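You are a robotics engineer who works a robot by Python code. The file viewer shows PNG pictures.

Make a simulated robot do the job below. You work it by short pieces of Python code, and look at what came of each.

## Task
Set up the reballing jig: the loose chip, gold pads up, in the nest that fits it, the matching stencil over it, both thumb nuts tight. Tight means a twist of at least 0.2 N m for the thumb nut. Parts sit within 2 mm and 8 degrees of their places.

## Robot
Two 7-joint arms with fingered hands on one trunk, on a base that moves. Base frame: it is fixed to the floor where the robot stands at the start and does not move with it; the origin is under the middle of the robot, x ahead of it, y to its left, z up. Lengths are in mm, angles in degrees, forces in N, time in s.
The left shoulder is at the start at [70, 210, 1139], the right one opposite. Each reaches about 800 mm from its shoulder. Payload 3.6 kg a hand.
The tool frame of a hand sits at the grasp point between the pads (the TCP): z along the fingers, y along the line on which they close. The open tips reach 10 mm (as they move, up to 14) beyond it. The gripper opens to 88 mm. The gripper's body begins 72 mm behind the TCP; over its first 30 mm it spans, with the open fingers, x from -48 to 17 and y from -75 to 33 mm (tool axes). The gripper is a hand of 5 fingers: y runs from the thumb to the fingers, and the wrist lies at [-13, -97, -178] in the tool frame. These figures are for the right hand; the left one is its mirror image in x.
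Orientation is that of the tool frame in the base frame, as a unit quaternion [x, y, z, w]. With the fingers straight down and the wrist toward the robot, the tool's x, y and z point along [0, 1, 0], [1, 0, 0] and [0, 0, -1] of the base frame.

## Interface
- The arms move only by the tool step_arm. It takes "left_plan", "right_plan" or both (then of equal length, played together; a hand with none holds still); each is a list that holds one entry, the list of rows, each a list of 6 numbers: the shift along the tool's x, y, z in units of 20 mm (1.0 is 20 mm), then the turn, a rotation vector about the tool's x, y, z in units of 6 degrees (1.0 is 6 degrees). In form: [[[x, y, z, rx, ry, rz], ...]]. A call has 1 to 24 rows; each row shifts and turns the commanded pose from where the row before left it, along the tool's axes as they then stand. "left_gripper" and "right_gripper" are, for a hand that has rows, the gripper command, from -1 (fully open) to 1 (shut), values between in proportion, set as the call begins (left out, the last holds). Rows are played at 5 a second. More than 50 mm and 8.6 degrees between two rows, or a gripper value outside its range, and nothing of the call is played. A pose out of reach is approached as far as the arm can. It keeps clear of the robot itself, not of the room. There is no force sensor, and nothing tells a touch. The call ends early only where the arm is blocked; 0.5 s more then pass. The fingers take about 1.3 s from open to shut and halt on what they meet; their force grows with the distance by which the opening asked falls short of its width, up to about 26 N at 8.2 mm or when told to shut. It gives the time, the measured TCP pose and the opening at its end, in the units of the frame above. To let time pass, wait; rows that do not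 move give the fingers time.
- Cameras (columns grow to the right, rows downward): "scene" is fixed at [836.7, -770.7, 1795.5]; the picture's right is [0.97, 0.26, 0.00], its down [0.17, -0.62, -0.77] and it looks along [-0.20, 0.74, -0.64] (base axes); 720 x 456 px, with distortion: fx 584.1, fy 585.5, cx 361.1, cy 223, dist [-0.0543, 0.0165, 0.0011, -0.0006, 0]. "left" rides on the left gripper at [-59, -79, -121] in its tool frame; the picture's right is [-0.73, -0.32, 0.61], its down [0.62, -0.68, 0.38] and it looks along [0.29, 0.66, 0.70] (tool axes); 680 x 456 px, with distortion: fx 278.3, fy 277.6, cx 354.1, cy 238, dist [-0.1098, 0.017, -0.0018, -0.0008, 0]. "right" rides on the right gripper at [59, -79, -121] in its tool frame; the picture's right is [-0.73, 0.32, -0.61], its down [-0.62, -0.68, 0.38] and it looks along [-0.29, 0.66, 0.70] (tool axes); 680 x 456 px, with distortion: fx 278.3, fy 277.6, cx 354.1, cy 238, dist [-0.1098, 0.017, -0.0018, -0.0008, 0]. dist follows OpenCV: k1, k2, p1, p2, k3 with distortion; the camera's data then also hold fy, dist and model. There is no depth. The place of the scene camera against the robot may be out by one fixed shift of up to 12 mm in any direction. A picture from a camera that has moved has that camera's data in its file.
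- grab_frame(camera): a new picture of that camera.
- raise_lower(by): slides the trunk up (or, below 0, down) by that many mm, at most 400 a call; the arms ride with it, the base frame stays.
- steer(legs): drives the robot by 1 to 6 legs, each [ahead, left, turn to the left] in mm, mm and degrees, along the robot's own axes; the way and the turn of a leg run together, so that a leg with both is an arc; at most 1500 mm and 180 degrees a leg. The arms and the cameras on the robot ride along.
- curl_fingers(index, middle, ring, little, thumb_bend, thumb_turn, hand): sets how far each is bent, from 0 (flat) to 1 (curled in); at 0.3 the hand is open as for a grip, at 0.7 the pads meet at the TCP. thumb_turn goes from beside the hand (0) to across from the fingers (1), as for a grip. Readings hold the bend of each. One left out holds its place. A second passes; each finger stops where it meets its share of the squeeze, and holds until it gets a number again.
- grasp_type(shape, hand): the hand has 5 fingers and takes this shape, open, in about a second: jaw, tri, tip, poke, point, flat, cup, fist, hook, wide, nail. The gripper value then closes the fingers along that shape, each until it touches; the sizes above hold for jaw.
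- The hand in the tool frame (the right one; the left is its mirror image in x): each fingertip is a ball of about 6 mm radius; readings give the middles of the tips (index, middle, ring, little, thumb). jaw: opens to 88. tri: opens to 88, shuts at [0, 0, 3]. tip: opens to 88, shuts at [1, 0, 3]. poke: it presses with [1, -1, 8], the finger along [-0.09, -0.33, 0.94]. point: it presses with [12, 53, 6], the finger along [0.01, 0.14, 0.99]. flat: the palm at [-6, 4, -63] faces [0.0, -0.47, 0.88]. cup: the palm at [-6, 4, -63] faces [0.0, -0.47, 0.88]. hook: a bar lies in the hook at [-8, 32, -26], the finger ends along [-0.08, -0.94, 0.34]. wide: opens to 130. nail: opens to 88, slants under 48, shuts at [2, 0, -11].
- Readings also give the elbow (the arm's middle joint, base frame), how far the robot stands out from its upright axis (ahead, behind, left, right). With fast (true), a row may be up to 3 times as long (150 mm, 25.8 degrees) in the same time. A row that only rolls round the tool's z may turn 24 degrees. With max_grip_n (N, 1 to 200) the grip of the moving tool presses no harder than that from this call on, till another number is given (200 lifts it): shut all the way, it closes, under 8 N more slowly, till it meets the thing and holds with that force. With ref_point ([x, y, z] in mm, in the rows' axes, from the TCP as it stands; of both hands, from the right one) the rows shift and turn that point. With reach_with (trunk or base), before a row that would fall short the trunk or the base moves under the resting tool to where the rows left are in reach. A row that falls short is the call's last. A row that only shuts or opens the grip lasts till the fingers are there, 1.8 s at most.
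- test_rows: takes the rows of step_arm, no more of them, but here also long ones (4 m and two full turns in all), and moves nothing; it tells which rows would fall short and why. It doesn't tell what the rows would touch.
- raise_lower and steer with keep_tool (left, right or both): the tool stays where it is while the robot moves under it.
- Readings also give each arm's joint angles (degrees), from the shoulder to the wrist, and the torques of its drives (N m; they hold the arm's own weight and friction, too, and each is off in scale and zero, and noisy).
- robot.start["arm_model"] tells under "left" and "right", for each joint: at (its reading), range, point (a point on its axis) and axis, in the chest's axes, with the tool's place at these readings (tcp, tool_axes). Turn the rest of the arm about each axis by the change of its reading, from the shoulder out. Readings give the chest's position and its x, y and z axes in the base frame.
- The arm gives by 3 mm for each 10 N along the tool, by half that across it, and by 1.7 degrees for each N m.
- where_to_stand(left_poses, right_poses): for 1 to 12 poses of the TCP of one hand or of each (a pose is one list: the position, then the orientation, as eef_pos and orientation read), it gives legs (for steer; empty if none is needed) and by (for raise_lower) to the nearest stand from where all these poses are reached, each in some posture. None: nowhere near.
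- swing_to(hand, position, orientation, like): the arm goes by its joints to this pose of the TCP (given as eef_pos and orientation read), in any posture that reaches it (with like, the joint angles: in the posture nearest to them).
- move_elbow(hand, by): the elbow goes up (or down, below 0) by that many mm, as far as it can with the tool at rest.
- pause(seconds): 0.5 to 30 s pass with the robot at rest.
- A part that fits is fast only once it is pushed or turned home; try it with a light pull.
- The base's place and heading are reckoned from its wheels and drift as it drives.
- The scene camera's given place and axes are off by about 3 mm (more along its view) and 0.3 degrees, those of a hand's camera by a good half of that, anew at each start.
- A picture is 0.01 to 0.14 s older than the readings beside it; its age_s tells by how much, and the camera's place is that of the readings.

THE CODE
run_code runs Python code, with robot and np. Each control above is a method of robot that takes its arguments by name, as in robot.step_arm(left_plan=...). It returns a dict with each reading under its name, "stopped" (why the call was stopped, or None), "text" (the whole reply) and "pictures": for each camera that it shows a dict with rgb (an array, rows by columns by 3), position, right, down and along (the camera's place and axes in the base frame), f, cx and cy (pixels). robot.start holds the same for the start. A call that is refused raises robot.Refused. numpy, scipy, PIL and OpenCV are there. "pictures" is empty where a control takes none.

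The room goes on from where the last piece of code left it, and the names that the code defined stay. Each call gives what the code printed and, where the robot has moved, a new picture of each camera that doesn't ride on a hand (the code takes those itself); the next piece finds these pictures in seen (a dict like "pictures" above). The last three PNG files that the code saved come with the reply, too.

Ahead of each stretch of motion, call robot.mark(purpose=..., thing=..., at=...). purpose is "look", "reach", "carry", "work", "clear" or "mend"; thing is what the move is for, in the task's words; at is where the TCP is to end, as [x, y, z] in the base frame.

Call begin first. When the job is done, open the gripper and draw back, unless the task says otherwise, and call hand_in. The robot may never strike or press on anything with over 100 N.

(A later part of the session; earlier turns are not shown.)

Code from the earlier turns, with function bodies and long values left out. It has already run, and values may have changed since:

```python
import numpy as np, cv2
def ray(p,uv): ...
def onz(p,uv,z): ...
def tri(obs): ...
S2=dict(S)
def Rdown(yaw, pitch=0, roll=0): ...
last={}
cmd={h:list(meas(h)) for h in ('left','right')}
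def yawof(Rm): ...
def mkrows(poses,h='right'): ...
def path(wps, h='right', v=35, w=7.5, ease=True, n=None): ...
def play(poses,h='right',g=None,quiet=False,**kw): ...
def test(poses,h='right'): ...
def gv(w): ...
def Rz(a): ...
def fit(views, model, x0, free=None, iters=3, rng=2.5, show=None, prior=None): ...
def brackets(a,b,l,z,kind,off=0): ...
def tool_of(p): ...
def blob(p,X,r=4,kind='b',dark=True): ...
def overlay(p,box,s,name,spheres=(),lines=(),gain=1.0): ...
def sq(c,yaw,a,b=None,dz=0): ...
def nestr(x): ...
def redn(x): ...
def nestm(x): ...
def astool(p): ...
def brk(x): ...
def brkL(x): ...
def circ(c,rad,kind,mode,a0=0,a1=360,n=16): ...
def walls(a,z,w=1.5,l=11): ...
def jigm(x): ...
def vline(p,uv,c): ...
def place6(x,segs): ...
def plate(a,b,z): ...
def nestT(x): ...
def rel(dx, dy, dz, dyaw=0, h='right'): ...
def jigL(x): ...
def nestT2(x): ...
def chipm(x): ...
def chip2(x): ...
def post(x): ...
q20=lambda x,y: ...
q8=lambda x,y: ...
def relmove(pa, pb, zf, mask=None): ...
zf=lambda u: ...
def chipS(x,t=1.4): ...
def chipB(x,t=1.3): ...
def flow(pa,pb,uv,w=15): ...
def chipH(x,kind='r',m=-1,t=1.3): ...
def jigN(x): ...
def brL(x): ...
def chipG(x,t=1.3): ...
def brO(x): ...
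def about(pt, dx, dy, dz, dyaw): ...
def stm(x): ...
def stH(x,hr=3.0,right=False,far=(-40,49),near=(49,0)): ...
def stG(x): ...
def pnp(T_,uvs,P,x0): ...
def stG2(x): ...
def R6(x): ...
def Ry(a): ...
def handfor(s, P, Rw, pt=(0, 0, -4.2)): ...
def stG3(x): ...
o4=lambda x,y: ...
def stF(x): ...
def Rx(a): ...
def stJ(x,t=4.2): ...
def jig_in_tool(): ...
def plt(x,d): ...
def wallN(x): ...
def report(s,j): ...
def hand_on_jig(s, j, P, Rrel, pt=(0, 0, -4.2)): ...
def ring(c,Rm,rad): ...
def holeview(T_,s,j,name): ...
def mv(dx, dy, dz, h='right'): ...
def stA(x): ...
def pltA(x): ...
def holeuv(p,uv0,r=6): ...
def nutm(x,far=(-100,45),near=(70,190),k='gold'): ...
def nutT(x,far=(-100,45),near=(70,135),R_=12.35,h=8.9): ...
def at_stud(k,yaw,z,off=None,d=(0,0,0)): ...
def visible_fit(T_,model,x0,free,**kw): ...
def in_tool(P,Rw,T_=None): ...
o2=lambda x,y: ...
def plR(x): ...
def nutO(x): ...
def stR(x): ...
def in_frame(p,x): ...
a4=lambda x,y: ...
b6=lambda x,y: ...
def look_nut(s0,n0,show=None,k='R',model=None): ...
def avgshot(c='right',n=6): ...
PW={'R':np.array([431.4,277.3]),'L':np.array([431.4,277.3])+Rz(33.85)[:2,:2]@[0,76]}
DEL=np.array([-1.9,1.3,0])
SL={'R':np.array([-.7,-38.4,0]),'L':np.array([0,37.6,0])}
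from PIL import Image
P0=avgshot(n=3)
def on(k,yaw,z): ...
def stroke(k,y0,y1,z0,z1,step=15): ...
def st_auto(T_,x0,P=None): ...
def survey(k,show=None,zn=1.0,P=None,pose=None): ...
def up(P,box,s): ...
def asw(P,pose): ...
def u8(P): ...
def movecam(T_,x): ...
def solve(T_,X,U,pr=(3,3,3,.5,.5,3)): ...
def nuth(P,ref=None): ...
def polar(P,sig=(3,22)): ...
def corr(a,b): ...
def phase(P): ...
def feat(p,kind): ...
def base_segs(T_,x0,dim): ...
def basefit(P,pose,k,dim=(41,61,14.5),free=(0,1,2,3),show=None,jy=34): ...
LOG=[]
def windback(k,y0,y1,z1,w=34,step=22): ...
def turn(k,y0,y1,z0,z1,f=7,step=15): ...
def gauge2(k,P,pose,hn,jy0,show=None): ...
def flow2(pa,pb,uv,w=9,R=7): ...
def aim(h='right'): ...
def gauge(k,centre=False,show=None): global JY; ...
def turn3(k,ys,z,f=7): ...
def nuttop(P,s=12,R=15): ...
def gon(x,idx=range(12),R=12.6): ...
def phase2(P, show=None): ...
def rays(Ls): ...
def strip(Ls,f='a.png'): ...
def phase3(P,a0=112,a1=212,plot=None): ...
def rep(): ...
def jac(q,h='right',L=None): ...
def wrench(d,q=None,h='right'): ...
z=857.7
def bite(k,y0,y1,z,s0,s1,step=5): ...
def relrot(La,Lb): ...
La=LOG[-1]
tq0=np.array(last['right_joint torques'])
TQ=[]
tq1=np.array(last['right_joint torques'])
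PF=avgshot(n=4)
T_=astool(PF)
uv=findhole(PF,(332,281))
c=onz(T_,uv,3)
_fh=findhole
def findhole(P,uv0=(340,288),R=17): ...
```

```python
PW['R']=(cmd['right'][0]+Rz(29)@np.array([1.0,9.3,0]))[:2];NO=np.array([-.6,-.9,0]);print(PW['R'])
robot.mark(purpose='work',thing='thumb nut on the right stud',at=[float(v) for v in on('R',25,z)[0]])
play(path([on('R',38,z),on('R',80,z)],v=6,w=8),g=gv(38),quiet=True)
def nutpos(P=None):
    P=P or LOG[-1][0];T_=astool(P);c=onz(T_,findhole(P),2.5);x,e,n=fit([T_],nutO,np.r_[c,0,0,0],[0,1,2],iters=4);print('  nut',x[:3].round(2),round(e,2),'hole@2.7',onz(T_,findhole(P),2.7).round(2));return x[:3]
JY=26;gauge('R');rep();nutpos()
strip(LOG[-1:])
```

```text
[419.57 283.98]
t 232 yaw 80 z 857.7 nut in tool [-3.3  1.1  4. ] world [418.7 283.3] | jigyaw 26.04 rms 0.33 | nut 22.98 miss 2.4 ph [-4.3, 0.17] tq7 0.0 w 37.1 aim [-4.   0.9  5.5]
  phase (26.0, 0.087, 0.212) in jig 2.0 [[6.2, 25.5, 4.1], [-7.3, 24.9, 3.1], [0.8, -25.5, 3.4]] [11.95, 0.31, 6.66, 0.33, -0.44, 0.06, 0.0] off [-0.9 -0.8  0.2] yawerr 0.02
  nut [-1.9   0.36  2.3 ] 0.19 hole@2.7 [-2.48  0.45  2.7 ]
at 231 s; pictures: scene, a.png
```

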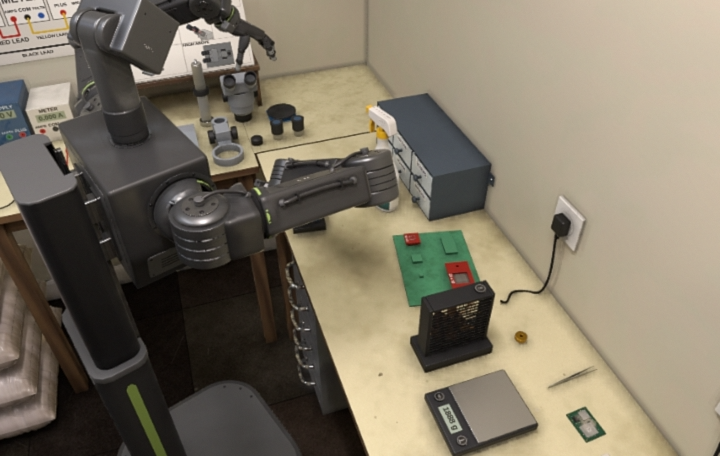

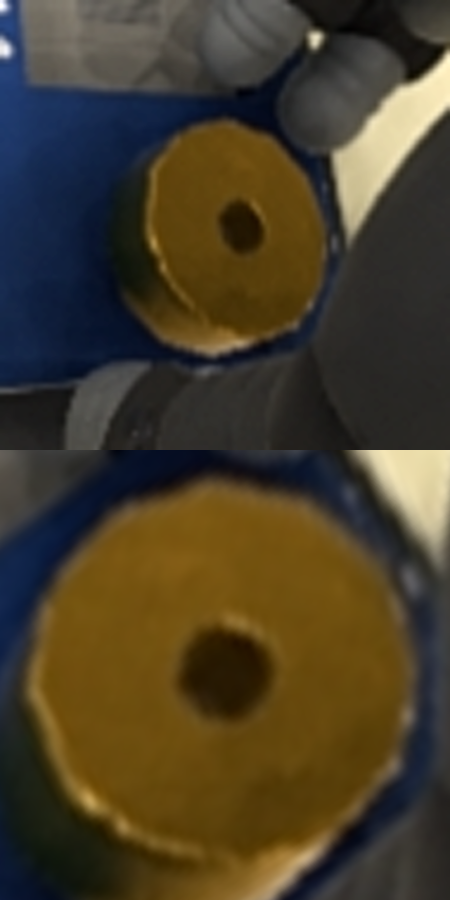

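```python
def flick(k,y0,z,steps=(10,16,16,8),w=10.5):
    ys=y0-np.cumsum(steps)
    r=play([on(k,y0,z)]+[on(k,y,z) for y in ys],g=gv(w),max_grip_n=200,quiet=True);L1=dict(last)
    print('end of twist',[L1['right_fingertips'][i] for i in (0,1,4)],'w',L1['right_gripper_width'],'t',L1['time'])
    if r['stopped']: return
    play([tuple(cmd['right'])],g=gv(38),quiet=True)
    wrench(np.array(L1['right_joint torques'])-np.array(last['right_joint torques']))
    gauge(k);rep();nutpos()
flick('R',80,z);strip(LOG[-2:])
```

```text
end of twist [[7.9, 9.6, 2.2], [-7.1, 17.0, 2.2], [-7.2, -14.3, 0.9]] w 15.6 t 233.6
F,Mz [ 7.6  -3.4   0.89 -0.32] +- [0.57 0.71 1.21 0.07] res [-0.07 -0.4   0.04 -0.29  0.03 -0.02 -0.01]
t 235 yaw 30 z 857.7 nut in tool [-2.8 -2.7  3.8] world [420.9 281.1] | jigyaw 24.98 rms 0.18 | nut 24.16 miss 2.7 ph [9.2, 0.15] tq7 0.01 w 38.3 aim [-4.3  1.1  5.4]
  phase (6.5, 0.048, 0.116) in jig 1.5 [[7.8, 24.1, 3.9], [-6.2, 24.7, 2.8], [-0.2, -25.5, 1.7]] [12.53, 0.79, 5.07, -0.49, -0.42, -0.28, 0.01] off [-1.2 -0.1 -0.7] yawerr -0.00
  nut [ 0.12 -4.38  0.11] 0.36 hole@2.7 [-2.07 -3.34  2.7 ]
at 235 s; pictures: scene, a.png
```

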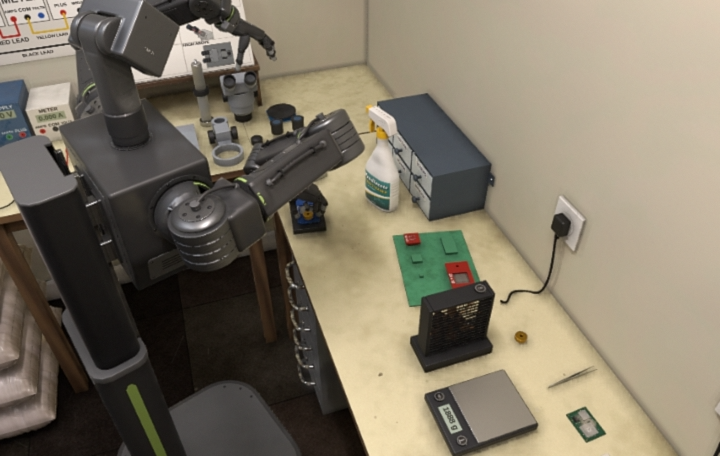

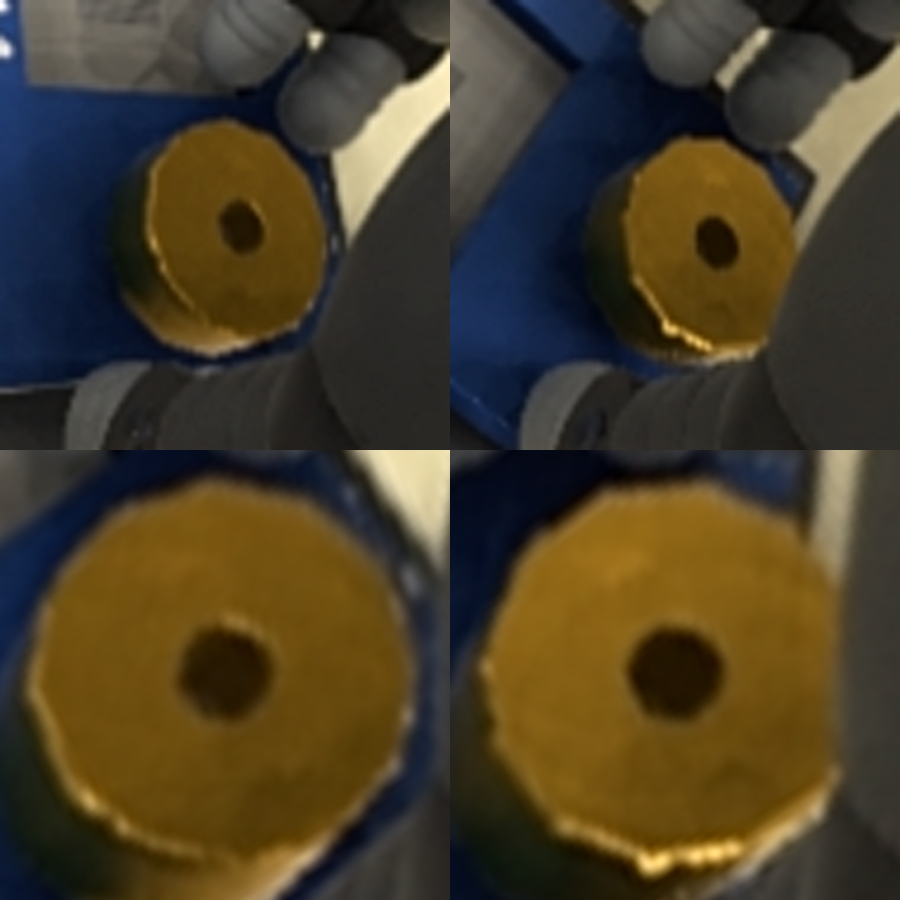

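```python
off=aim()-cmd['right'][0];cmd['right'][0]=cmd['right'][0]+off;print('cmd',cmd['right'][0])
P=LOG[-1][0];pose=tuple(cmd['right']);Wn=asw(P,pose)
cR=onz(Wn,findhole(P),pose[0][2]+2.7);print('right nut top',cR)
Image.fromarray(up(P,(160,150,290,260),8)).save('a.png')
Sn=dict(S2);Sn['rgb']=avgshot('scene',n=3)['rgb']
for nm,uv in (('plug',(1121/2,450/2)),('socket',(1140/2,445/2))):
    o,d=ray(Sn,uv);nn_=np.array([.831,.556,0]);print(nm,(o+d*((935 if nm=='plug' else 953)-o@nn_)/(d@nn_)).round(0))
print('nut2',onz(Sn,(1042/2-.25,672/2-.25),835))
Image.fromarray(up(Sn,(390,180,620,400),5)).save('b.png')
for yw in (85,90,95,100):
    wp=[(pose[0]+[0,0,35],pose[1]),([600,240,975],Rdown(55)),([850,130,1005],Rdown(yw-5)),([948,60,960],Rdown(yw)),([952.6,55,885],Rdown(yw)),([952.6,55,833],Rdown(yw))]
    print(yw);test([(np.array(p,float),R_) for p,R_ in wp])
```

```text
cmd [415.29 286.14 863.1 ]
right nut top [417.46 282.04 865.8 ]
plug [ 992.  199. 1026.]
socket [1010.  205. 1031.]
nut2 [953.58  55.49 835.  ]
85
every row is in reach
right fingertips at the last pose, as now bent (base frame): [[947.0, 80.0, 830.0], [962.0, 79.0, 830.0], [973.0, 47.0, 880.0], [983.0, 45.0, 885.0], [950.0, 29.0, 831.0]]
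90
every row is in reach
right fingertips at the last pose, as now bent (base frame): [[944.0, 79.0, 830.0], [959.0, 80.0, 830.0], [973.0, 49.0, 880.0], [983.0, 48.0, 885.0], [952.0, 29.0, 831.0]]
95
every row is in reach
right fingertips at the last pose, as now bent (base frame): [[942.0, 78.0, 830.0], [957.0, 80.0, 830.0], [974.0, 51.0, 880.0], [984.0, 51.0, 885.0], [955.0, 29.0, 831.0]]
100
every row is in reach
right fingertips at the last pose, as now bent (base frame): [[940.0, 77.0, 830.0], [955.0, 81.0, 830.0], [974.0, 53.0, 880.0], [984.0, 53.0, 885.0], [957.0, 29.0, 831.0]]
at 235 s; pictures: scene, a.png, b.png
```

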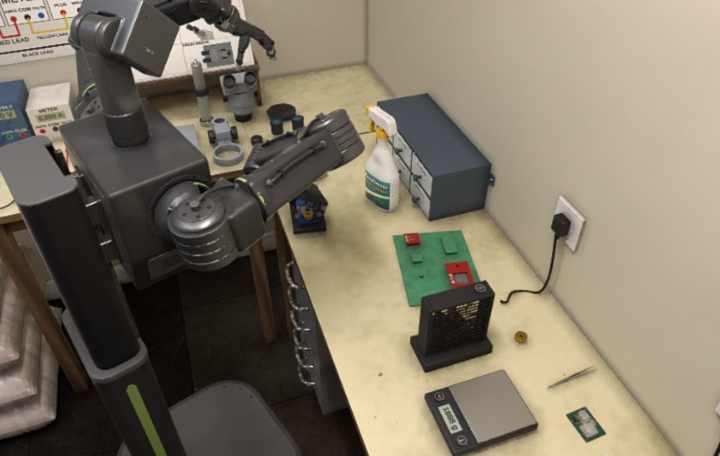

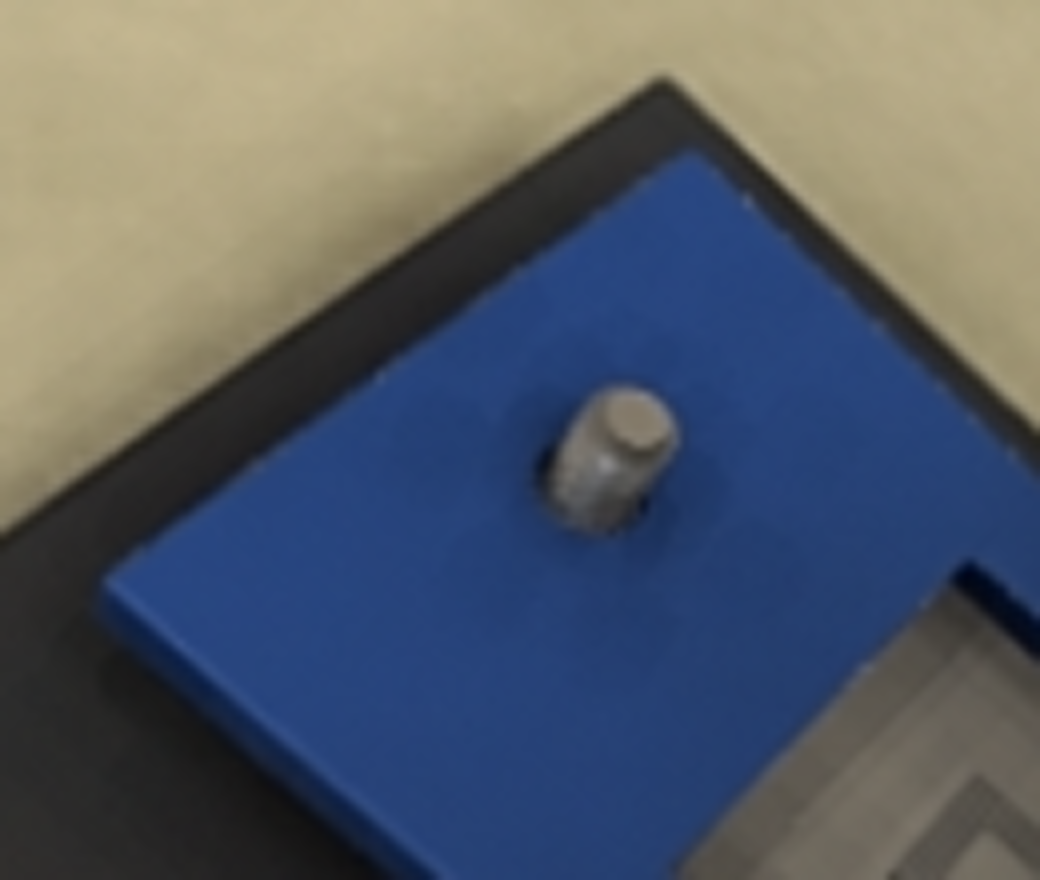

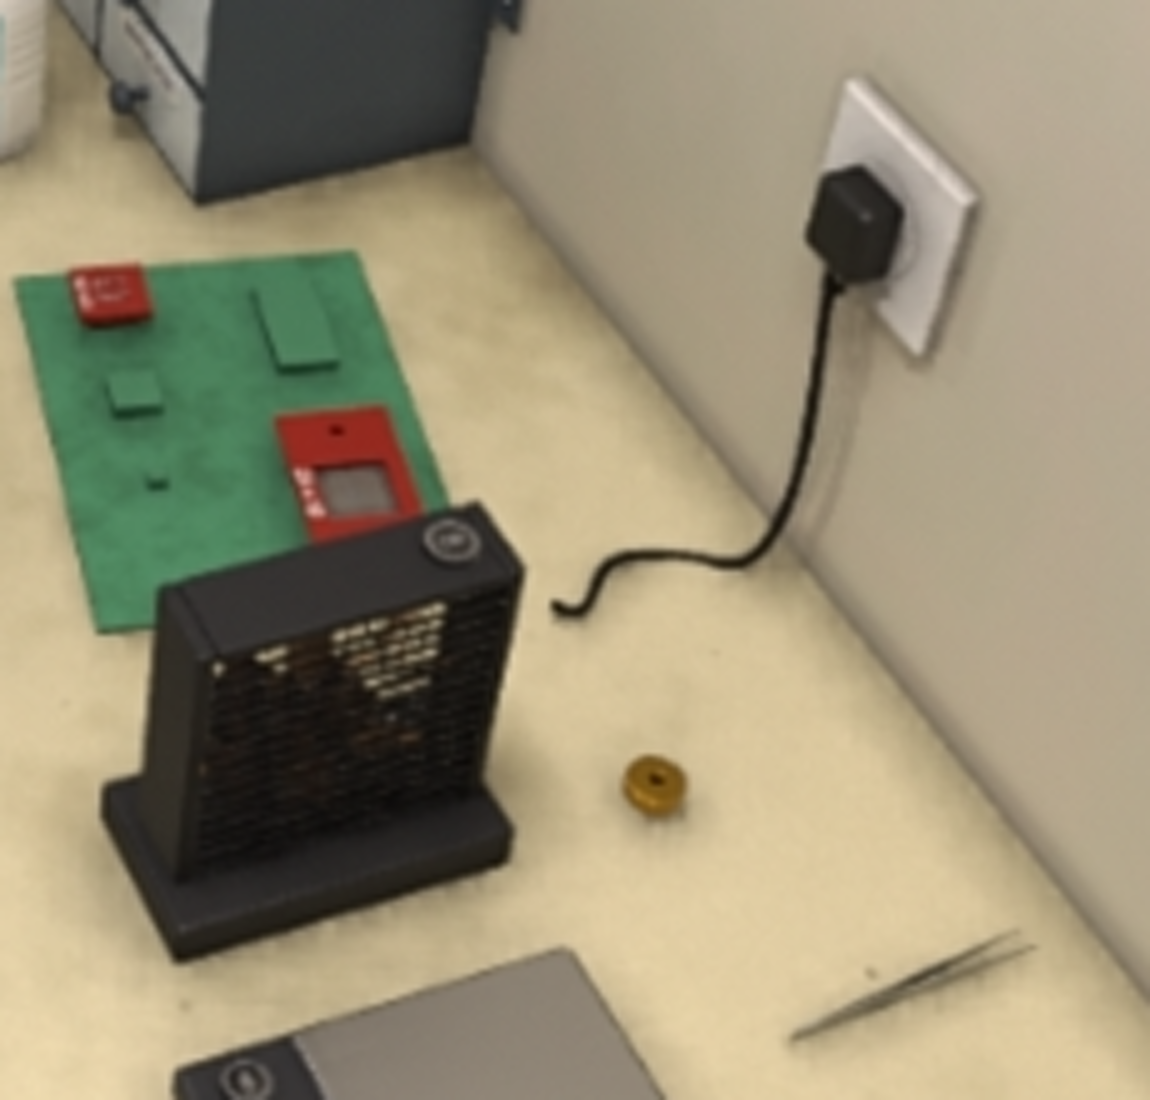

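```python
from scipy.interpolate import PchipInterpolator
def flowpath(wps,v=40,w=7.5):
    # wps: (pos,yaw); smooth curve from the present command
    Q=np.array([np.r_[cmd['right'][0],yawof(cmd['right'][1])%360]]+[np.r_[p,y] for p,y in wps],float)
    s=np.r_[0,np.cumsum(np.linalg.norm(np.diff(Q[:,:3],axis=0),axis=1)+1e-3)];f=PchipInterpolator(s,Q);D=f(np.linspace(0,s[-1],60))[1:]
    return path([(d[:3],Rdown(d[3])) for d in D],v=v,w=w)
uvL=(160+637/8-.5,150+420/8-.5)
print('left stud top',[onz(Wn,uvL,zz).round(1) for zz in (861,862.5,864)], cR[:2]+76*np.array([-np.sin(np.radians(25)),np.cos(np.radians(25))]))
p0=cmd['right'][0].copy()
robot.mark(purpose='reach',thing='second thumb nut',at=[953,55,833])
ps=path([(p0+[0,0,10],Rdown(30))],v=12,ease=False)
_sv=list(cmd['right']);cmd['right']=list(ps[-1])
ps+=flowpath([(p0+[4,-1,40],31),([480,262,945],42),([650,205,1000],68),([850,130,1010],92),([940,72,975],98),([953,55,915],98),([953,55,882],98)],v=42)
cmd['right']=_sv;print(len(ps));test(ps[:24])
r=play(ps,g=gv(42));print(last['right_elbow'],last['chest position'],aim()-cmd['right'][0])
PN=avgshot(n=4);Image.fromarray(up(PN,(0,0,680,456),2)).save('a.png')
```

```text
left stud top [array([385.3, 350.9, 861. ]), array([384.5, 350.2, 862.5]), array([383.7, 349.6, 864. ])] [385.34 350.92]
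20
every row is in reach
right fingertips at the last pose, as now bent (base frame): [[942.0, 78.0, 879.0], [956.0, 81.0, 879.0], [975.0, 52.0, 929.0], [985.0, 52.0, 934.0], [956.0, 29.0, 880.0]]
t 240.8 stop None pos [953.2  54.4 881.4] cmd [953.  55. 882.] yaw 97.7 roterr [ 0.    0.   -0.32] w 41.1 tips [8.1, 25.9, 3.5] [-0.2, -26.3, 2.1]
[725.0, -166.1, 1146.2] [214.2, -103.8, 1200.7] [ 0.12 -0.01  0.24]
at 241 s; pictures: scene, a.png
```

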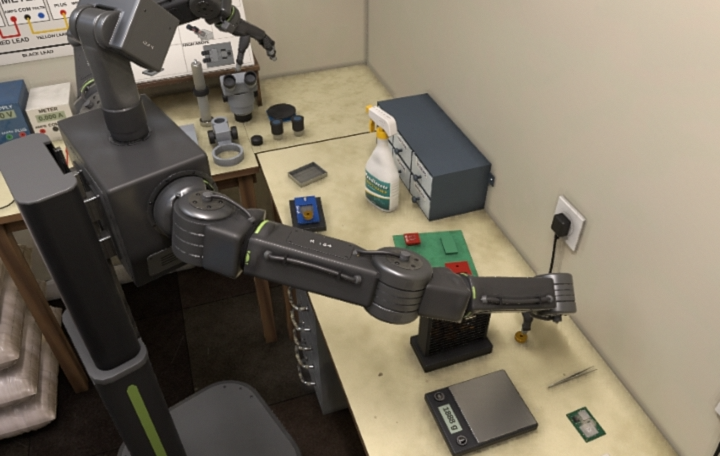

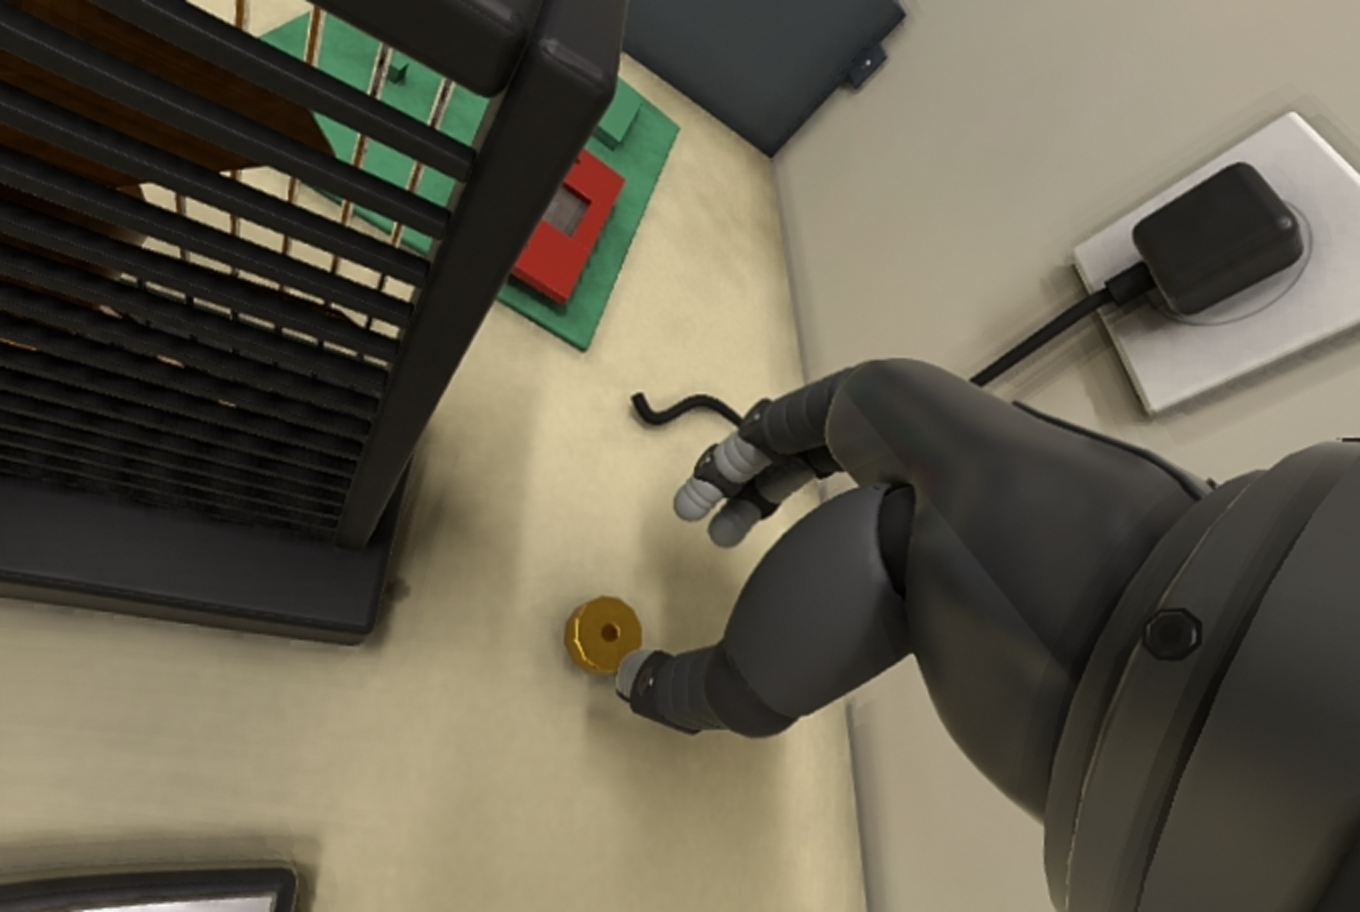

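```python
T_=astool(PN);uv,_=holeuv(PN,(304.5,316),5);print(uv,_)
for zz in (-46,-48,-50): print(onz(T_,uv,zz).round(2))
print(fit([T_],nutO,np.r_[onz(T_,uv,-48),0,0,0],[0,1,2],iters=4))
Wn=asw(PN,tuple(cmd['right']));print(tri([Sn,Wn],[(390+656/5-.5,180+779/5-.5),uv]) if True else 0)
print('extractor corner',[onz(Wn,(612/2,80/2),zz).round(0) for zz in (980,985,990)], Wn['position'])
test([(np.array([953,55,832.]),Rdown(98))])
```

```text
[304.12 316.1 ] 4.120557581400004
[ -5.37  -2.3  -46.  ]
[ -4.49  -3.04 -48.  ]
[ -3.61  -3.77 -50.  ]
(array([ -3.47,  -3.86, -49.81,   0.  ,   0.  ,   0.  ]), 0.3676660236025058, 26)
Traceback (most recent call last):
  File "code145", line 4, in <module>
    Wn=asw(PN,tuple(cmd['right']));print(tri([Sn,Wn],[(390+656/5-.5,180+779/5-.5),uv]) if True else 0)
                                         ~~~^^^^^^^^^^^^^^^^^^^^^^^^^^^^^^^^^^^^^^^^^^
TypeError: tri() takes 1 positional argument but 2 were given
at 241 s; pictures: none, as the robot has not moved
```

```python
p=cmd['right'][0]+Rz(98)@np.array([-2.7,-3.05,0]);p[2]=833.4
r=play(path([(np.r_[p[:2],862],Rdown(98)),(p,Rdown(98))],v=16))
PN2=avgshot(n=4);T_=astool(PN2);uv=findhole(PN2);print(uv,onz(T_,uv,.8));print(fit([T_],nutO,np.r_[onz(T_,uv,.8),0,0,0],[0,1,2],iters=4))
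def tri2(vs):
    A=np.zeros((3,3));b=np.zeros(3)
    for Wv,uv in vs:
        o,d=ray(Wv,uv);d=d/np.linalg.norm(d);M=np.eye(3)-np.outer(d,d);A+=M;b+=M@o
    return np.linalg.solve(A,b)
print(tri2([(Wn,(304.12,316.1)),(asw(PN2,tuple(cmd['right'])),uv)]),last['right_elbow'])
Image.fromarray(up(PN2,(250,200,430,380),5)).save('a.png')
```

```text
t 242.6 stop None pos [955.   53.1 838.2] cmd [956.4  52.8 833.4] yaw 97.7 roterr [ 0.    0.   -0.32] w 41.1 tips [8.1, 25.9, 3.5] [-0.2, -26.3, 2.1]
[340.72 296.88] [-5.18  1.15  0.8 ]
(array([-2.53, -1.06, -3.39,  0.  ,  0.  ,  0.  ]), 0.20972430676019854, 30)
[962.94  60.7  817.92] [711.0, -117.2, 1109.8]
at 243 s; pictures: scene, a.png
```

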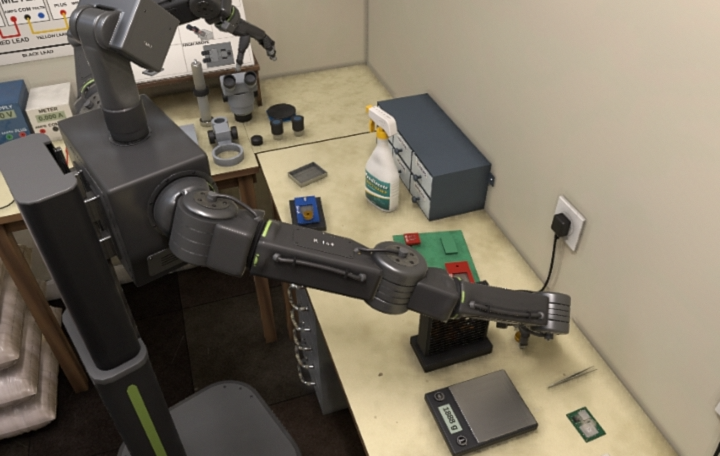

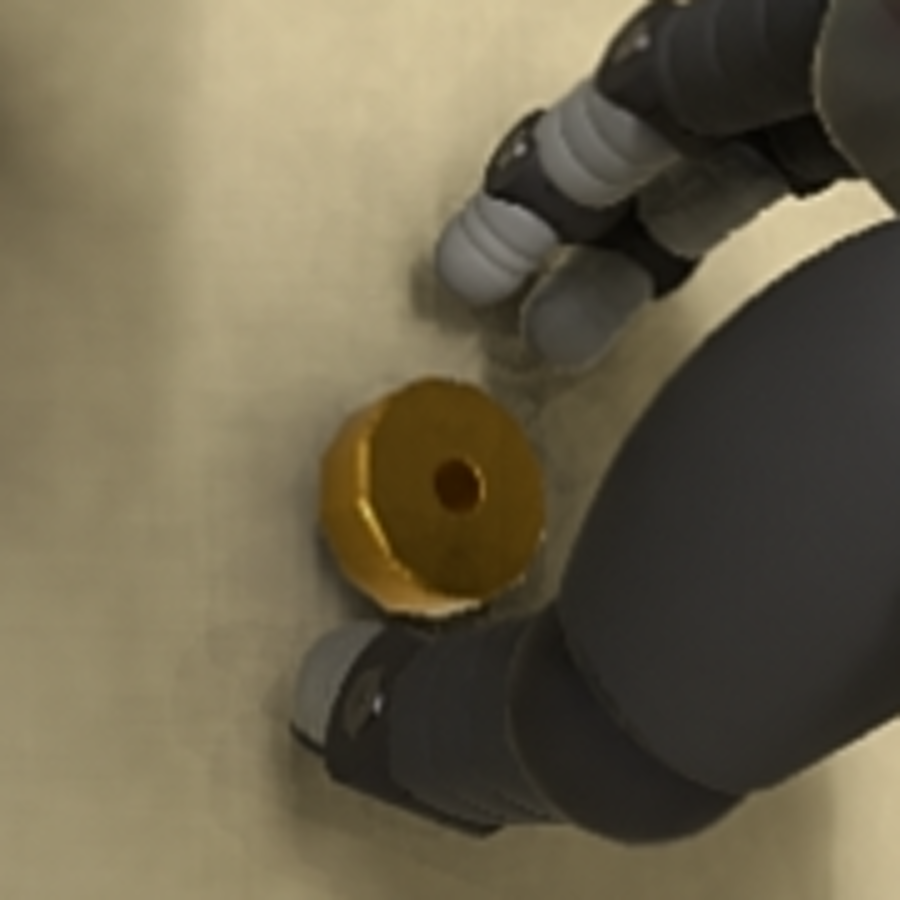

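```python
print(aim()-cmd['right'][0],last['right_joint angles'],last['right_joint torques'],last['chest position'])
print(last['text'][-400:])
for yw in (98,92,88):
    print(yw);test([(cmd['right'][0]+[0,0,0],Rdown(yw))]);test([(cmd['right'][0]+[0,0,-3],Rdown(yw))])
print('extractor corner',[onz(Wn,(612/2,80/2),zz).round(0) for zz in (980,985,990)], Wn['position'])
Image.fromarray(up(PN2,(0,0,680,456),2)).save('a.png')
```

```text
[-1.67 -0.36  3.84] [67.0, 44.1, -86.8, 14.3, 138.5, -66.9, -91.6] [13.3, 4.23, 2.43, -0.26, 0.29, 0.07, 0.02] [214.9, -101.0, 1200.4]
he arm can: row 5 (row 5: the arm is stretched; short by 4.0 mm and 0.0 degrees)
right joints allow a turn about the tool's z of: [0.0, 0.0]
trunk travel left (down, up): [-734.0, 206.0]
robot x, y, heading: [210.8, -105.8, 52.8]
stands out: [625.0, 267.0, 571.0, 634.0]
chest position: [214.9, -101.0, 1200.4]
chest axes: [[0.6052, 0.7961, -0.0027], [-0.7961, 0.6052, 0.0001], [0.0017, 0.0021, 1.0]]
98
every row is in reach
right fingertips at the last pose, as now bent (base frame): [[943.0, 77.0, 834.0], [958.0, 80.0, 834.0], [976.0, 49.0, 884.0], [986.0, 50.0, 889.0], [959.0, 26.0, 835.0]]
every row is in reach
right fingertips at the last pose, as now bent (base frame): [[943.0, 77.0, 831.0], [958.0, 80.0, 831.0], [976.0, 49.0, 881.0], [986.0, 50.0, 886.0], [959.0, 26.0, 832.0]]
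92
every row is in reach
right fingertips at the last pose, as now bent (base frame): [[946.0, 78.0, 834.0], [961.0, 80.0, 834.0], [976.0, 47.0, 884.0], [986.0, 46.0, 889.0], [956.0, 26.0, 835.0]]
every row is in reach
right fingertips at the last pose, as now bent (base frame): [[946.0, 78.0, 831.0], [961.0, 80.0, 831.0], [976.0, 47.0, 881.0], [986.0, 46.0, 886.0], [956.0, 26.0, 832.0]]
88
every row is in reach
right fingertips at the last pose, as now bent (base frame): [[948.0, 79.0, 834.0], [963.0, 79.0, 834.0], [976.0, 46.0, 884.0], [986.0, 44.0, 889.0], [954.0, 26.0, 835.0]]
every row is in reach
right fingertips at the last pose, as now bent (base frame): [[948.0, 79.0, 831.0], [963.0, 79.0, 831.0], [976.0, 46.0, 881.0], [986.0, 44.0, 886.0], [954.0, 26.0, 832.0]]
extractor corner [array([886.,  18., 980.]), array([890.,   7., 985.]), array([895.,  -3., 990.])] [ 906.59  -29.38 1003.  ]
at 243 s; pictures: scene, a.png
```

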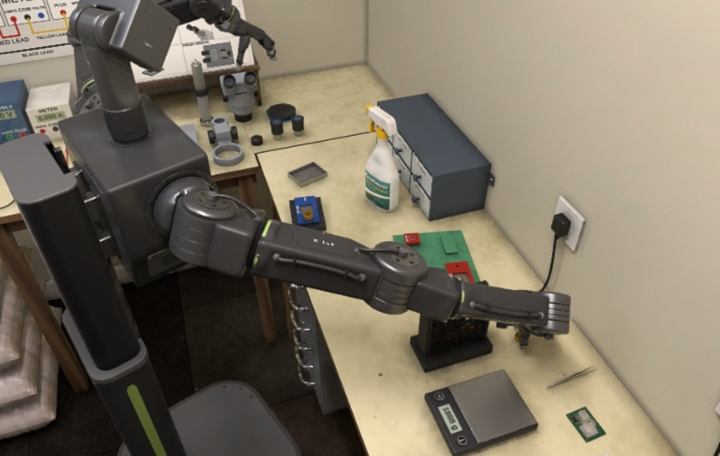

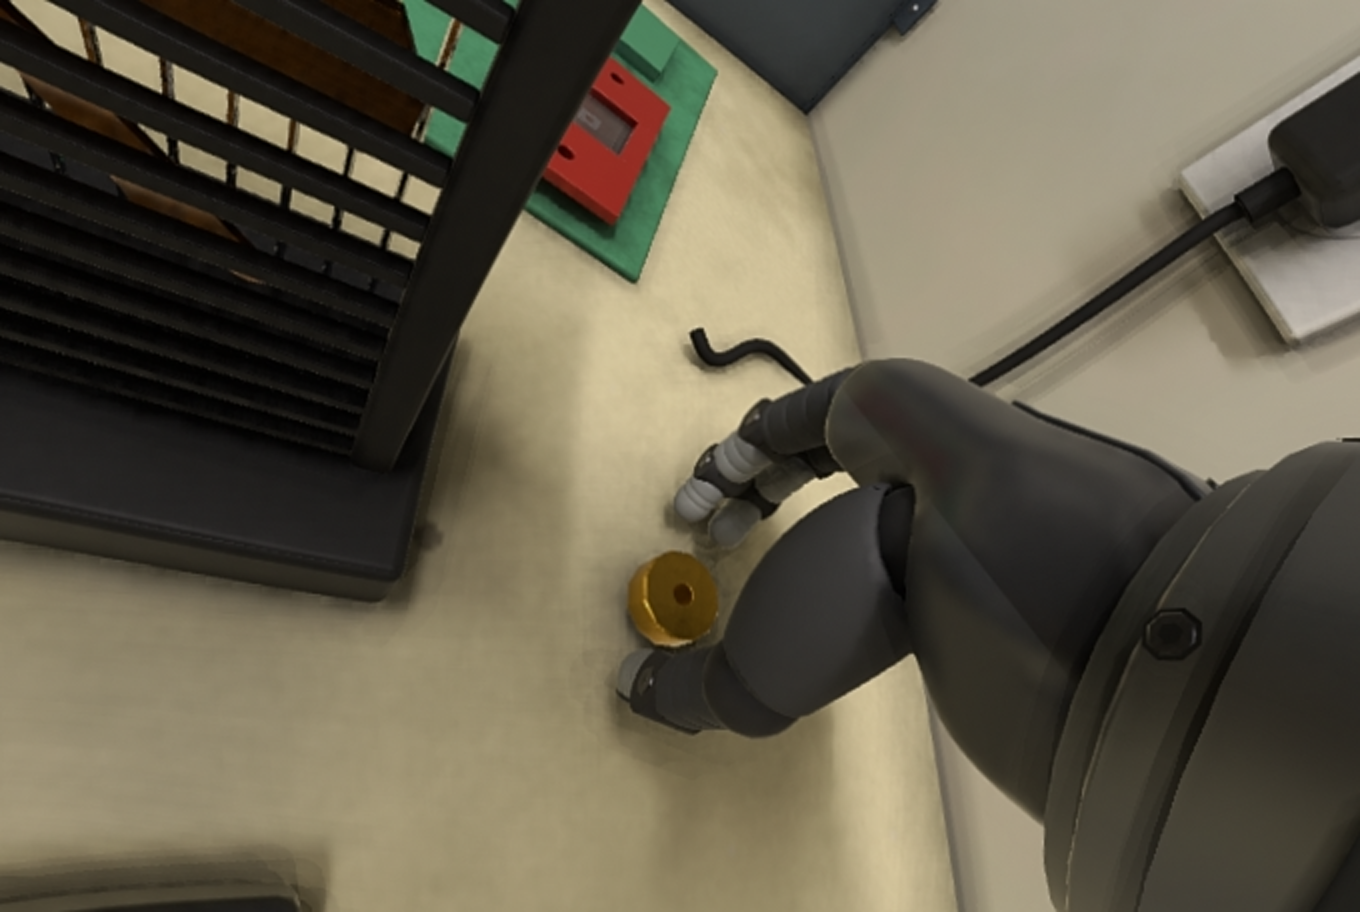

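```python
def sync():
    off=aim()-cmd['right'][0];cmd['right'][0]=cmd['right'][0]+off;return off
sync()
p=cmd['right'][0]+Rz(98)@np.array([-.5,-1.3,-3.9])
r=play([(cmd['right'][0]+[.2,0,-.5],Rdown(95)),(p+[0,0,1],Rdown(92.5)),(p,Rdown(92))]);print('short' in r['text'])
PN3=avgshot(n=4);T_=astool(PN3);uv=findhole(PN3);print(uv,onz(T_,uv,.5));print(fit([T_],nutO,np.r_[onz(T_,uv,.5),0,0,0],[0,1,2],iters=4))
Image.fromarray(up(PN3,(250,200,430,380),5)).save('a.png')
```

```text
t 243.7 stop None pos [954.8  52.1 834.5] cmd [956.1  52.1 833.3] yaw 92.1 roterr [0.23 0.23 0.06] w 41.1 tips [8.1, 25.9, 3.5] [-0.2, -26.3, 2.1]
False
[344.55 293.76] [-1.94 -0.38  0.5 ]
(array([-1.3 , -0.88, -0.25,  0.  ,  0.  ,  0.  ]), 0.17420169316029444, 30)
at 244 s; pictures: scene, a.png
```

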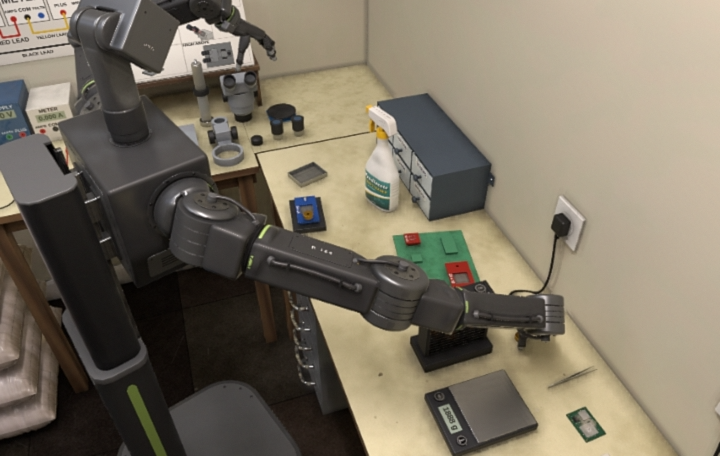

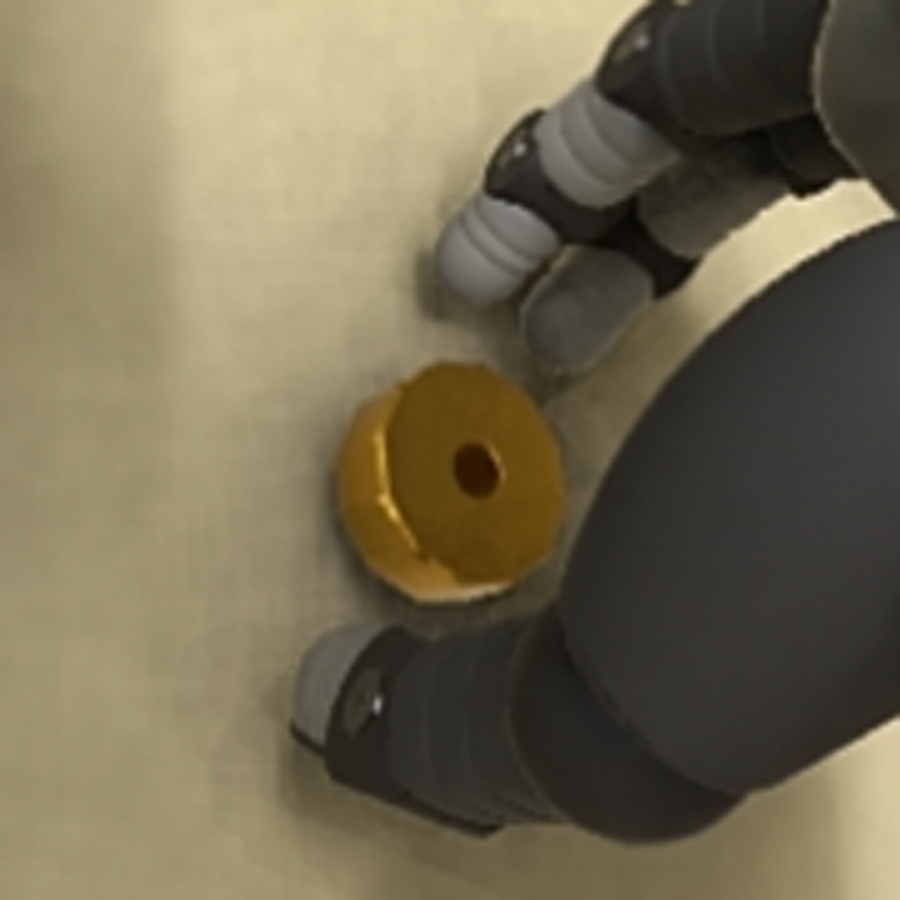

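```python
p=cmd['right'][0].copy()
r=play([(p,Rdown(92))],g=1,max_grip_n=7);print(last['right_fingertips'])
PG=avgshot(n=3);print(findhole(PG))
robot.mark(purpose='carry',thing='second thumb nut',at=[385,351,868])
if 15<last['right_gripper_width']<24:
    r=play([(p+[0,0,dz],Rdown(92)) for dz in (4,11,19,25)])
    PH=avgshot(n=3);T_=astool(PH);uv=findhole(PH);print(uv,fit([T_],nutO,np.r_[onz(T_,uv,.5),0,0,0],[0,1,2],iters=4),fit([T_],nutT,np.r_[onz(T_,uv,.5),0,0,0],[0,1,2,4,5],iters=4))
    Image.fromarray(np.hstack([up(P_,(295,245,390,340),5) for P_ in (P0,PG,PH)])).save('a.png')
```

```text
t 245.4 stop None pos [954.7  51.9 834.6] cmd [956.1  52.1 833.3] yaw 92.1 roterr [0.23 0.23 0.06] w 16.8 tips [7.8, 12.4, 2.8] [-0.7, -18.3, 3.0]
[[7.8, 12.4, 2.8], [-6.7, 14.0, 3.4], [-21.1, -5.5, -49.7], [-31.7, -7.1, -53.7], [-0.7, -18.3, 3.0]]
[344.78 296.95]
t 246.8 stop None pos [955.5  53.4 858.4] cmd [956.1  52.1 858.3] yaw 92.1 roterr [0.23 0.23 0.06] w 16.8 tips [7.2, 12.5, 3.0] [-0.7, -18.3, 3.0]
[344.94 297.02] (array([-2.4 , -2.25, -1.59,  0.  ,  0.  ,  0.  ]), 0.5346551617445764, 29) (array([-2.82, -1.76, -0.33,  0.  ,  0.65,  3.02]), 0.440872729860406, 45)
at 247 s; pictures: scene, a.png
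```

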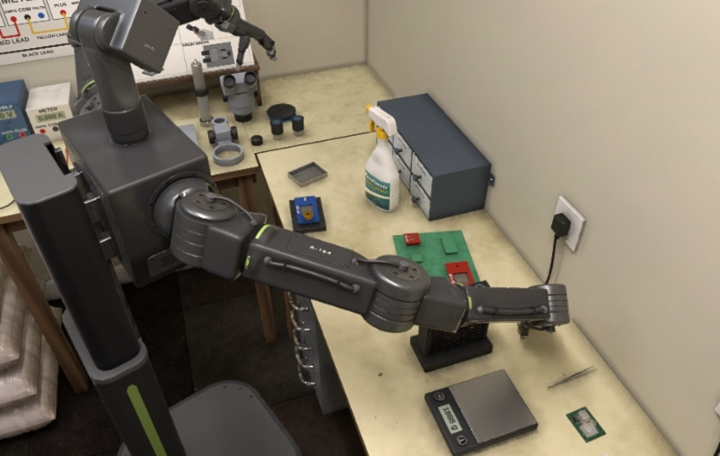

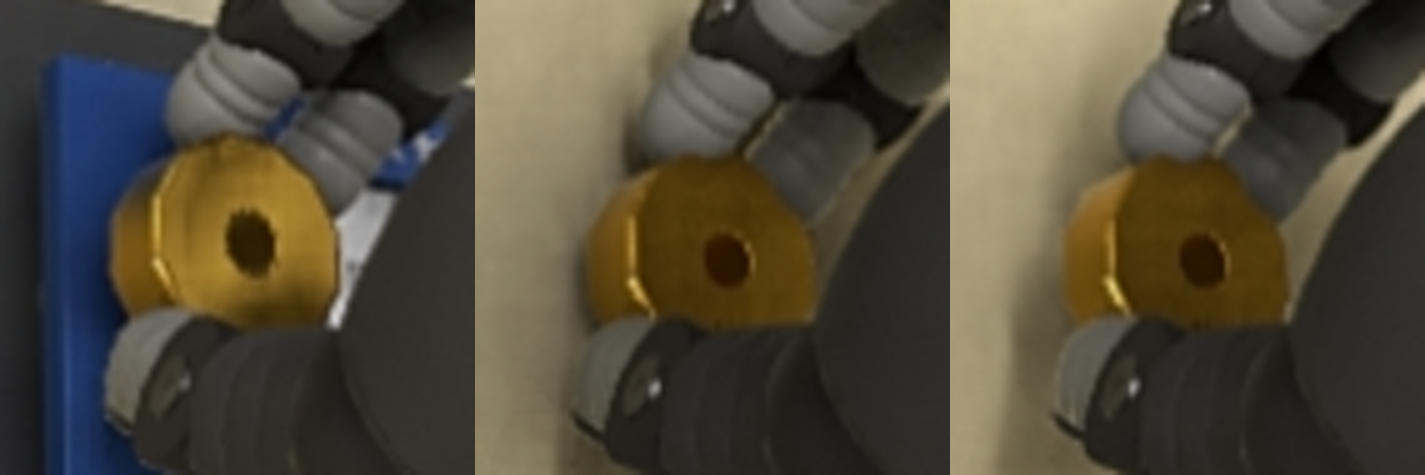

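```python
sync();PW['L']=np.array([385.3,350.9]);PW['R']=cR[:2].copy()
NO=np.r_[(onz(astool(PH),findhole(PH),-.25)-DEL)[:2],0];print(NO)
pL=on('L',168,882)[0];p0=cmd['right'][0]
ps=flowpath([(p0+[0,2,40],92),([948,88,945],93),([890,160,962],98),([700,235,945],120),([490,305,918],152),([405,344,900],166),(pL+[2,-1,7],168),(pL,168)],v=34)
print(len(ps));test(ps[:24])
t=robot.test_rows(right_plan=[mkrows(ps[:24])])['text']
if t.startswith('every row'):
    r=play(ps,g=1);print('short' in r['text'],aim()-cmd['right'][0],last['right_joint angles'],last['right_elbow'])
    PI=avgshot(n=4);print(findhole(PI));Image.fromarray(up(PI,(220,180,440,400),4)).save('a.png')
```

```text
[-1.09 -3.05  0.  ]
24
every row is in reach
right fingertips at the last pose, as now bent (base frame): [[370.0, 344.0, 880.0], [371.0, 358.0, 879.0], [392.0, 368.0, 938.0], [395.0, 378.0, 942.0], [401.0, 345.0, 880.0]]
t 253.2 stop None pos [385. 349. 884.] cmd [383.6 348.1 882. ] yaw 168.3 roterr [-0.07  0.09  0.3 ] w 16.3 tips [8.2, 12.2, 3.1] [-0.1, -17.2, 1.8]
False [0.04 0.28 0.88] [77.7, 2.0, -97.8, 65.5, 115.7, -56.6, -63.8] [588.8, 74.6, 1132.7]
[345.41 296.87]
at 253 s; pictures: scene, a.png
```

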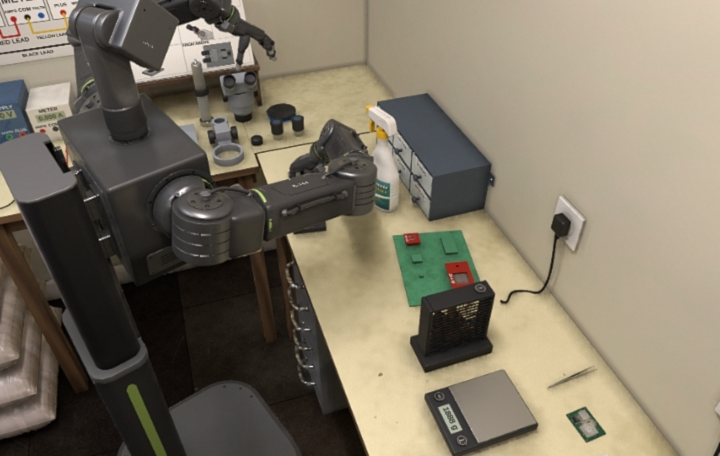

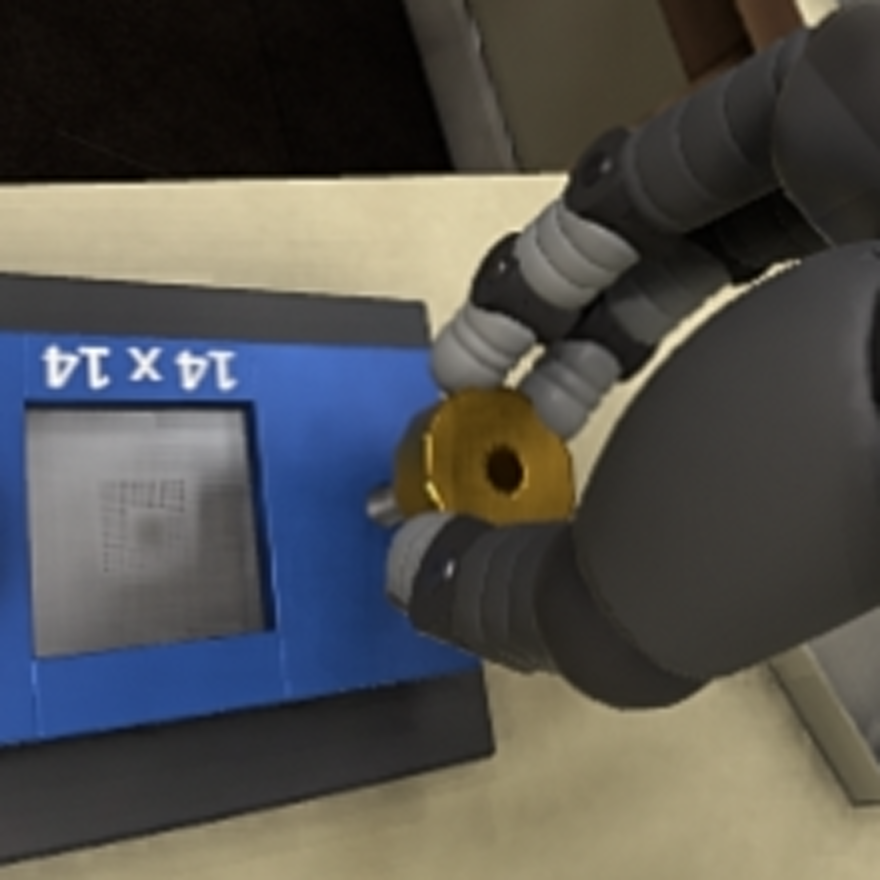

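```python
def studL(P,zst,show=None):
    T_=astool(P);p,Rm=cmd['right'];yw=yawof(Rm)
    c=Rz(-yw)@(np.r_[PW['L'],zst]-p)+DEL;x0=np.r_[c-Rz(25.7-yw)@SL['L'],25.7-yw,0,0]
    s,e,n=fit([T_],st_auto(T_,x0),x0,[0,1,2,3],iters=6,rng=4,show=show);sd=s[:3]+Rz(s[3])@SL['L']
    print('stencil: stud',sd.round(2),'yaw %.2f'%((s[3]+yw)%360),round(e,2),n)
    pz=p.copy();pz[2]=p[2]-(zst-849.7);x,e,n,_=basefit(P,(pz,Rm),'L',jy=25);sb=x[:3]+Rz(x[3])@[0,38,0];print('base: stud',sb.round(2),'yaw %.2f'%((x[3]+yw)%360),round(e,2),n)
    return T_,sd,sb
T_,sd,sb=studL(PI,850.5,'b.png')
uv=findhole(PI);print([onz(T_,uv,zz).round(2) for zz in (.5,-.25,-1)],fit([T_],nutO,np.r_[onz(T_,uv,0),0,0,0],[0,1,2],iters=4))
nc=onz(T_,uv,-.25)
overlay(T_,(295,265,375,335),11,'a.png',[],[ring(sd,np.eye(3),2.5),ring(np.r_[sb[:2],sd[2]],np.eye(3),2.5),ring(nc,np.eye(3),12.35),ring(nc-[0,0,8.9],np.eye(3),12.35)],1.5)
Image.fromarray(up(PI,(0,0,680,456),2)).save('c.png')
```

```text
stencil: stud [ -1.51  -1.58 -30.78] yaw 24.71 0.23 161
base: stud [ -1.99  -1.54 -43.8 ] yaw 24.73 0.11 224
[array([-3.2, -1.6,  0.5]), array([-2.73, -1.98, -0.25]), array([-2.26, -2.35, -1.  ])] (array([-2.46, -2.91, -1.63,  0.  ,  0.  ,  0.  ]), 0.535047721446046, 29)
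at 253 s; pictures: b.png, a.png, c.png
```

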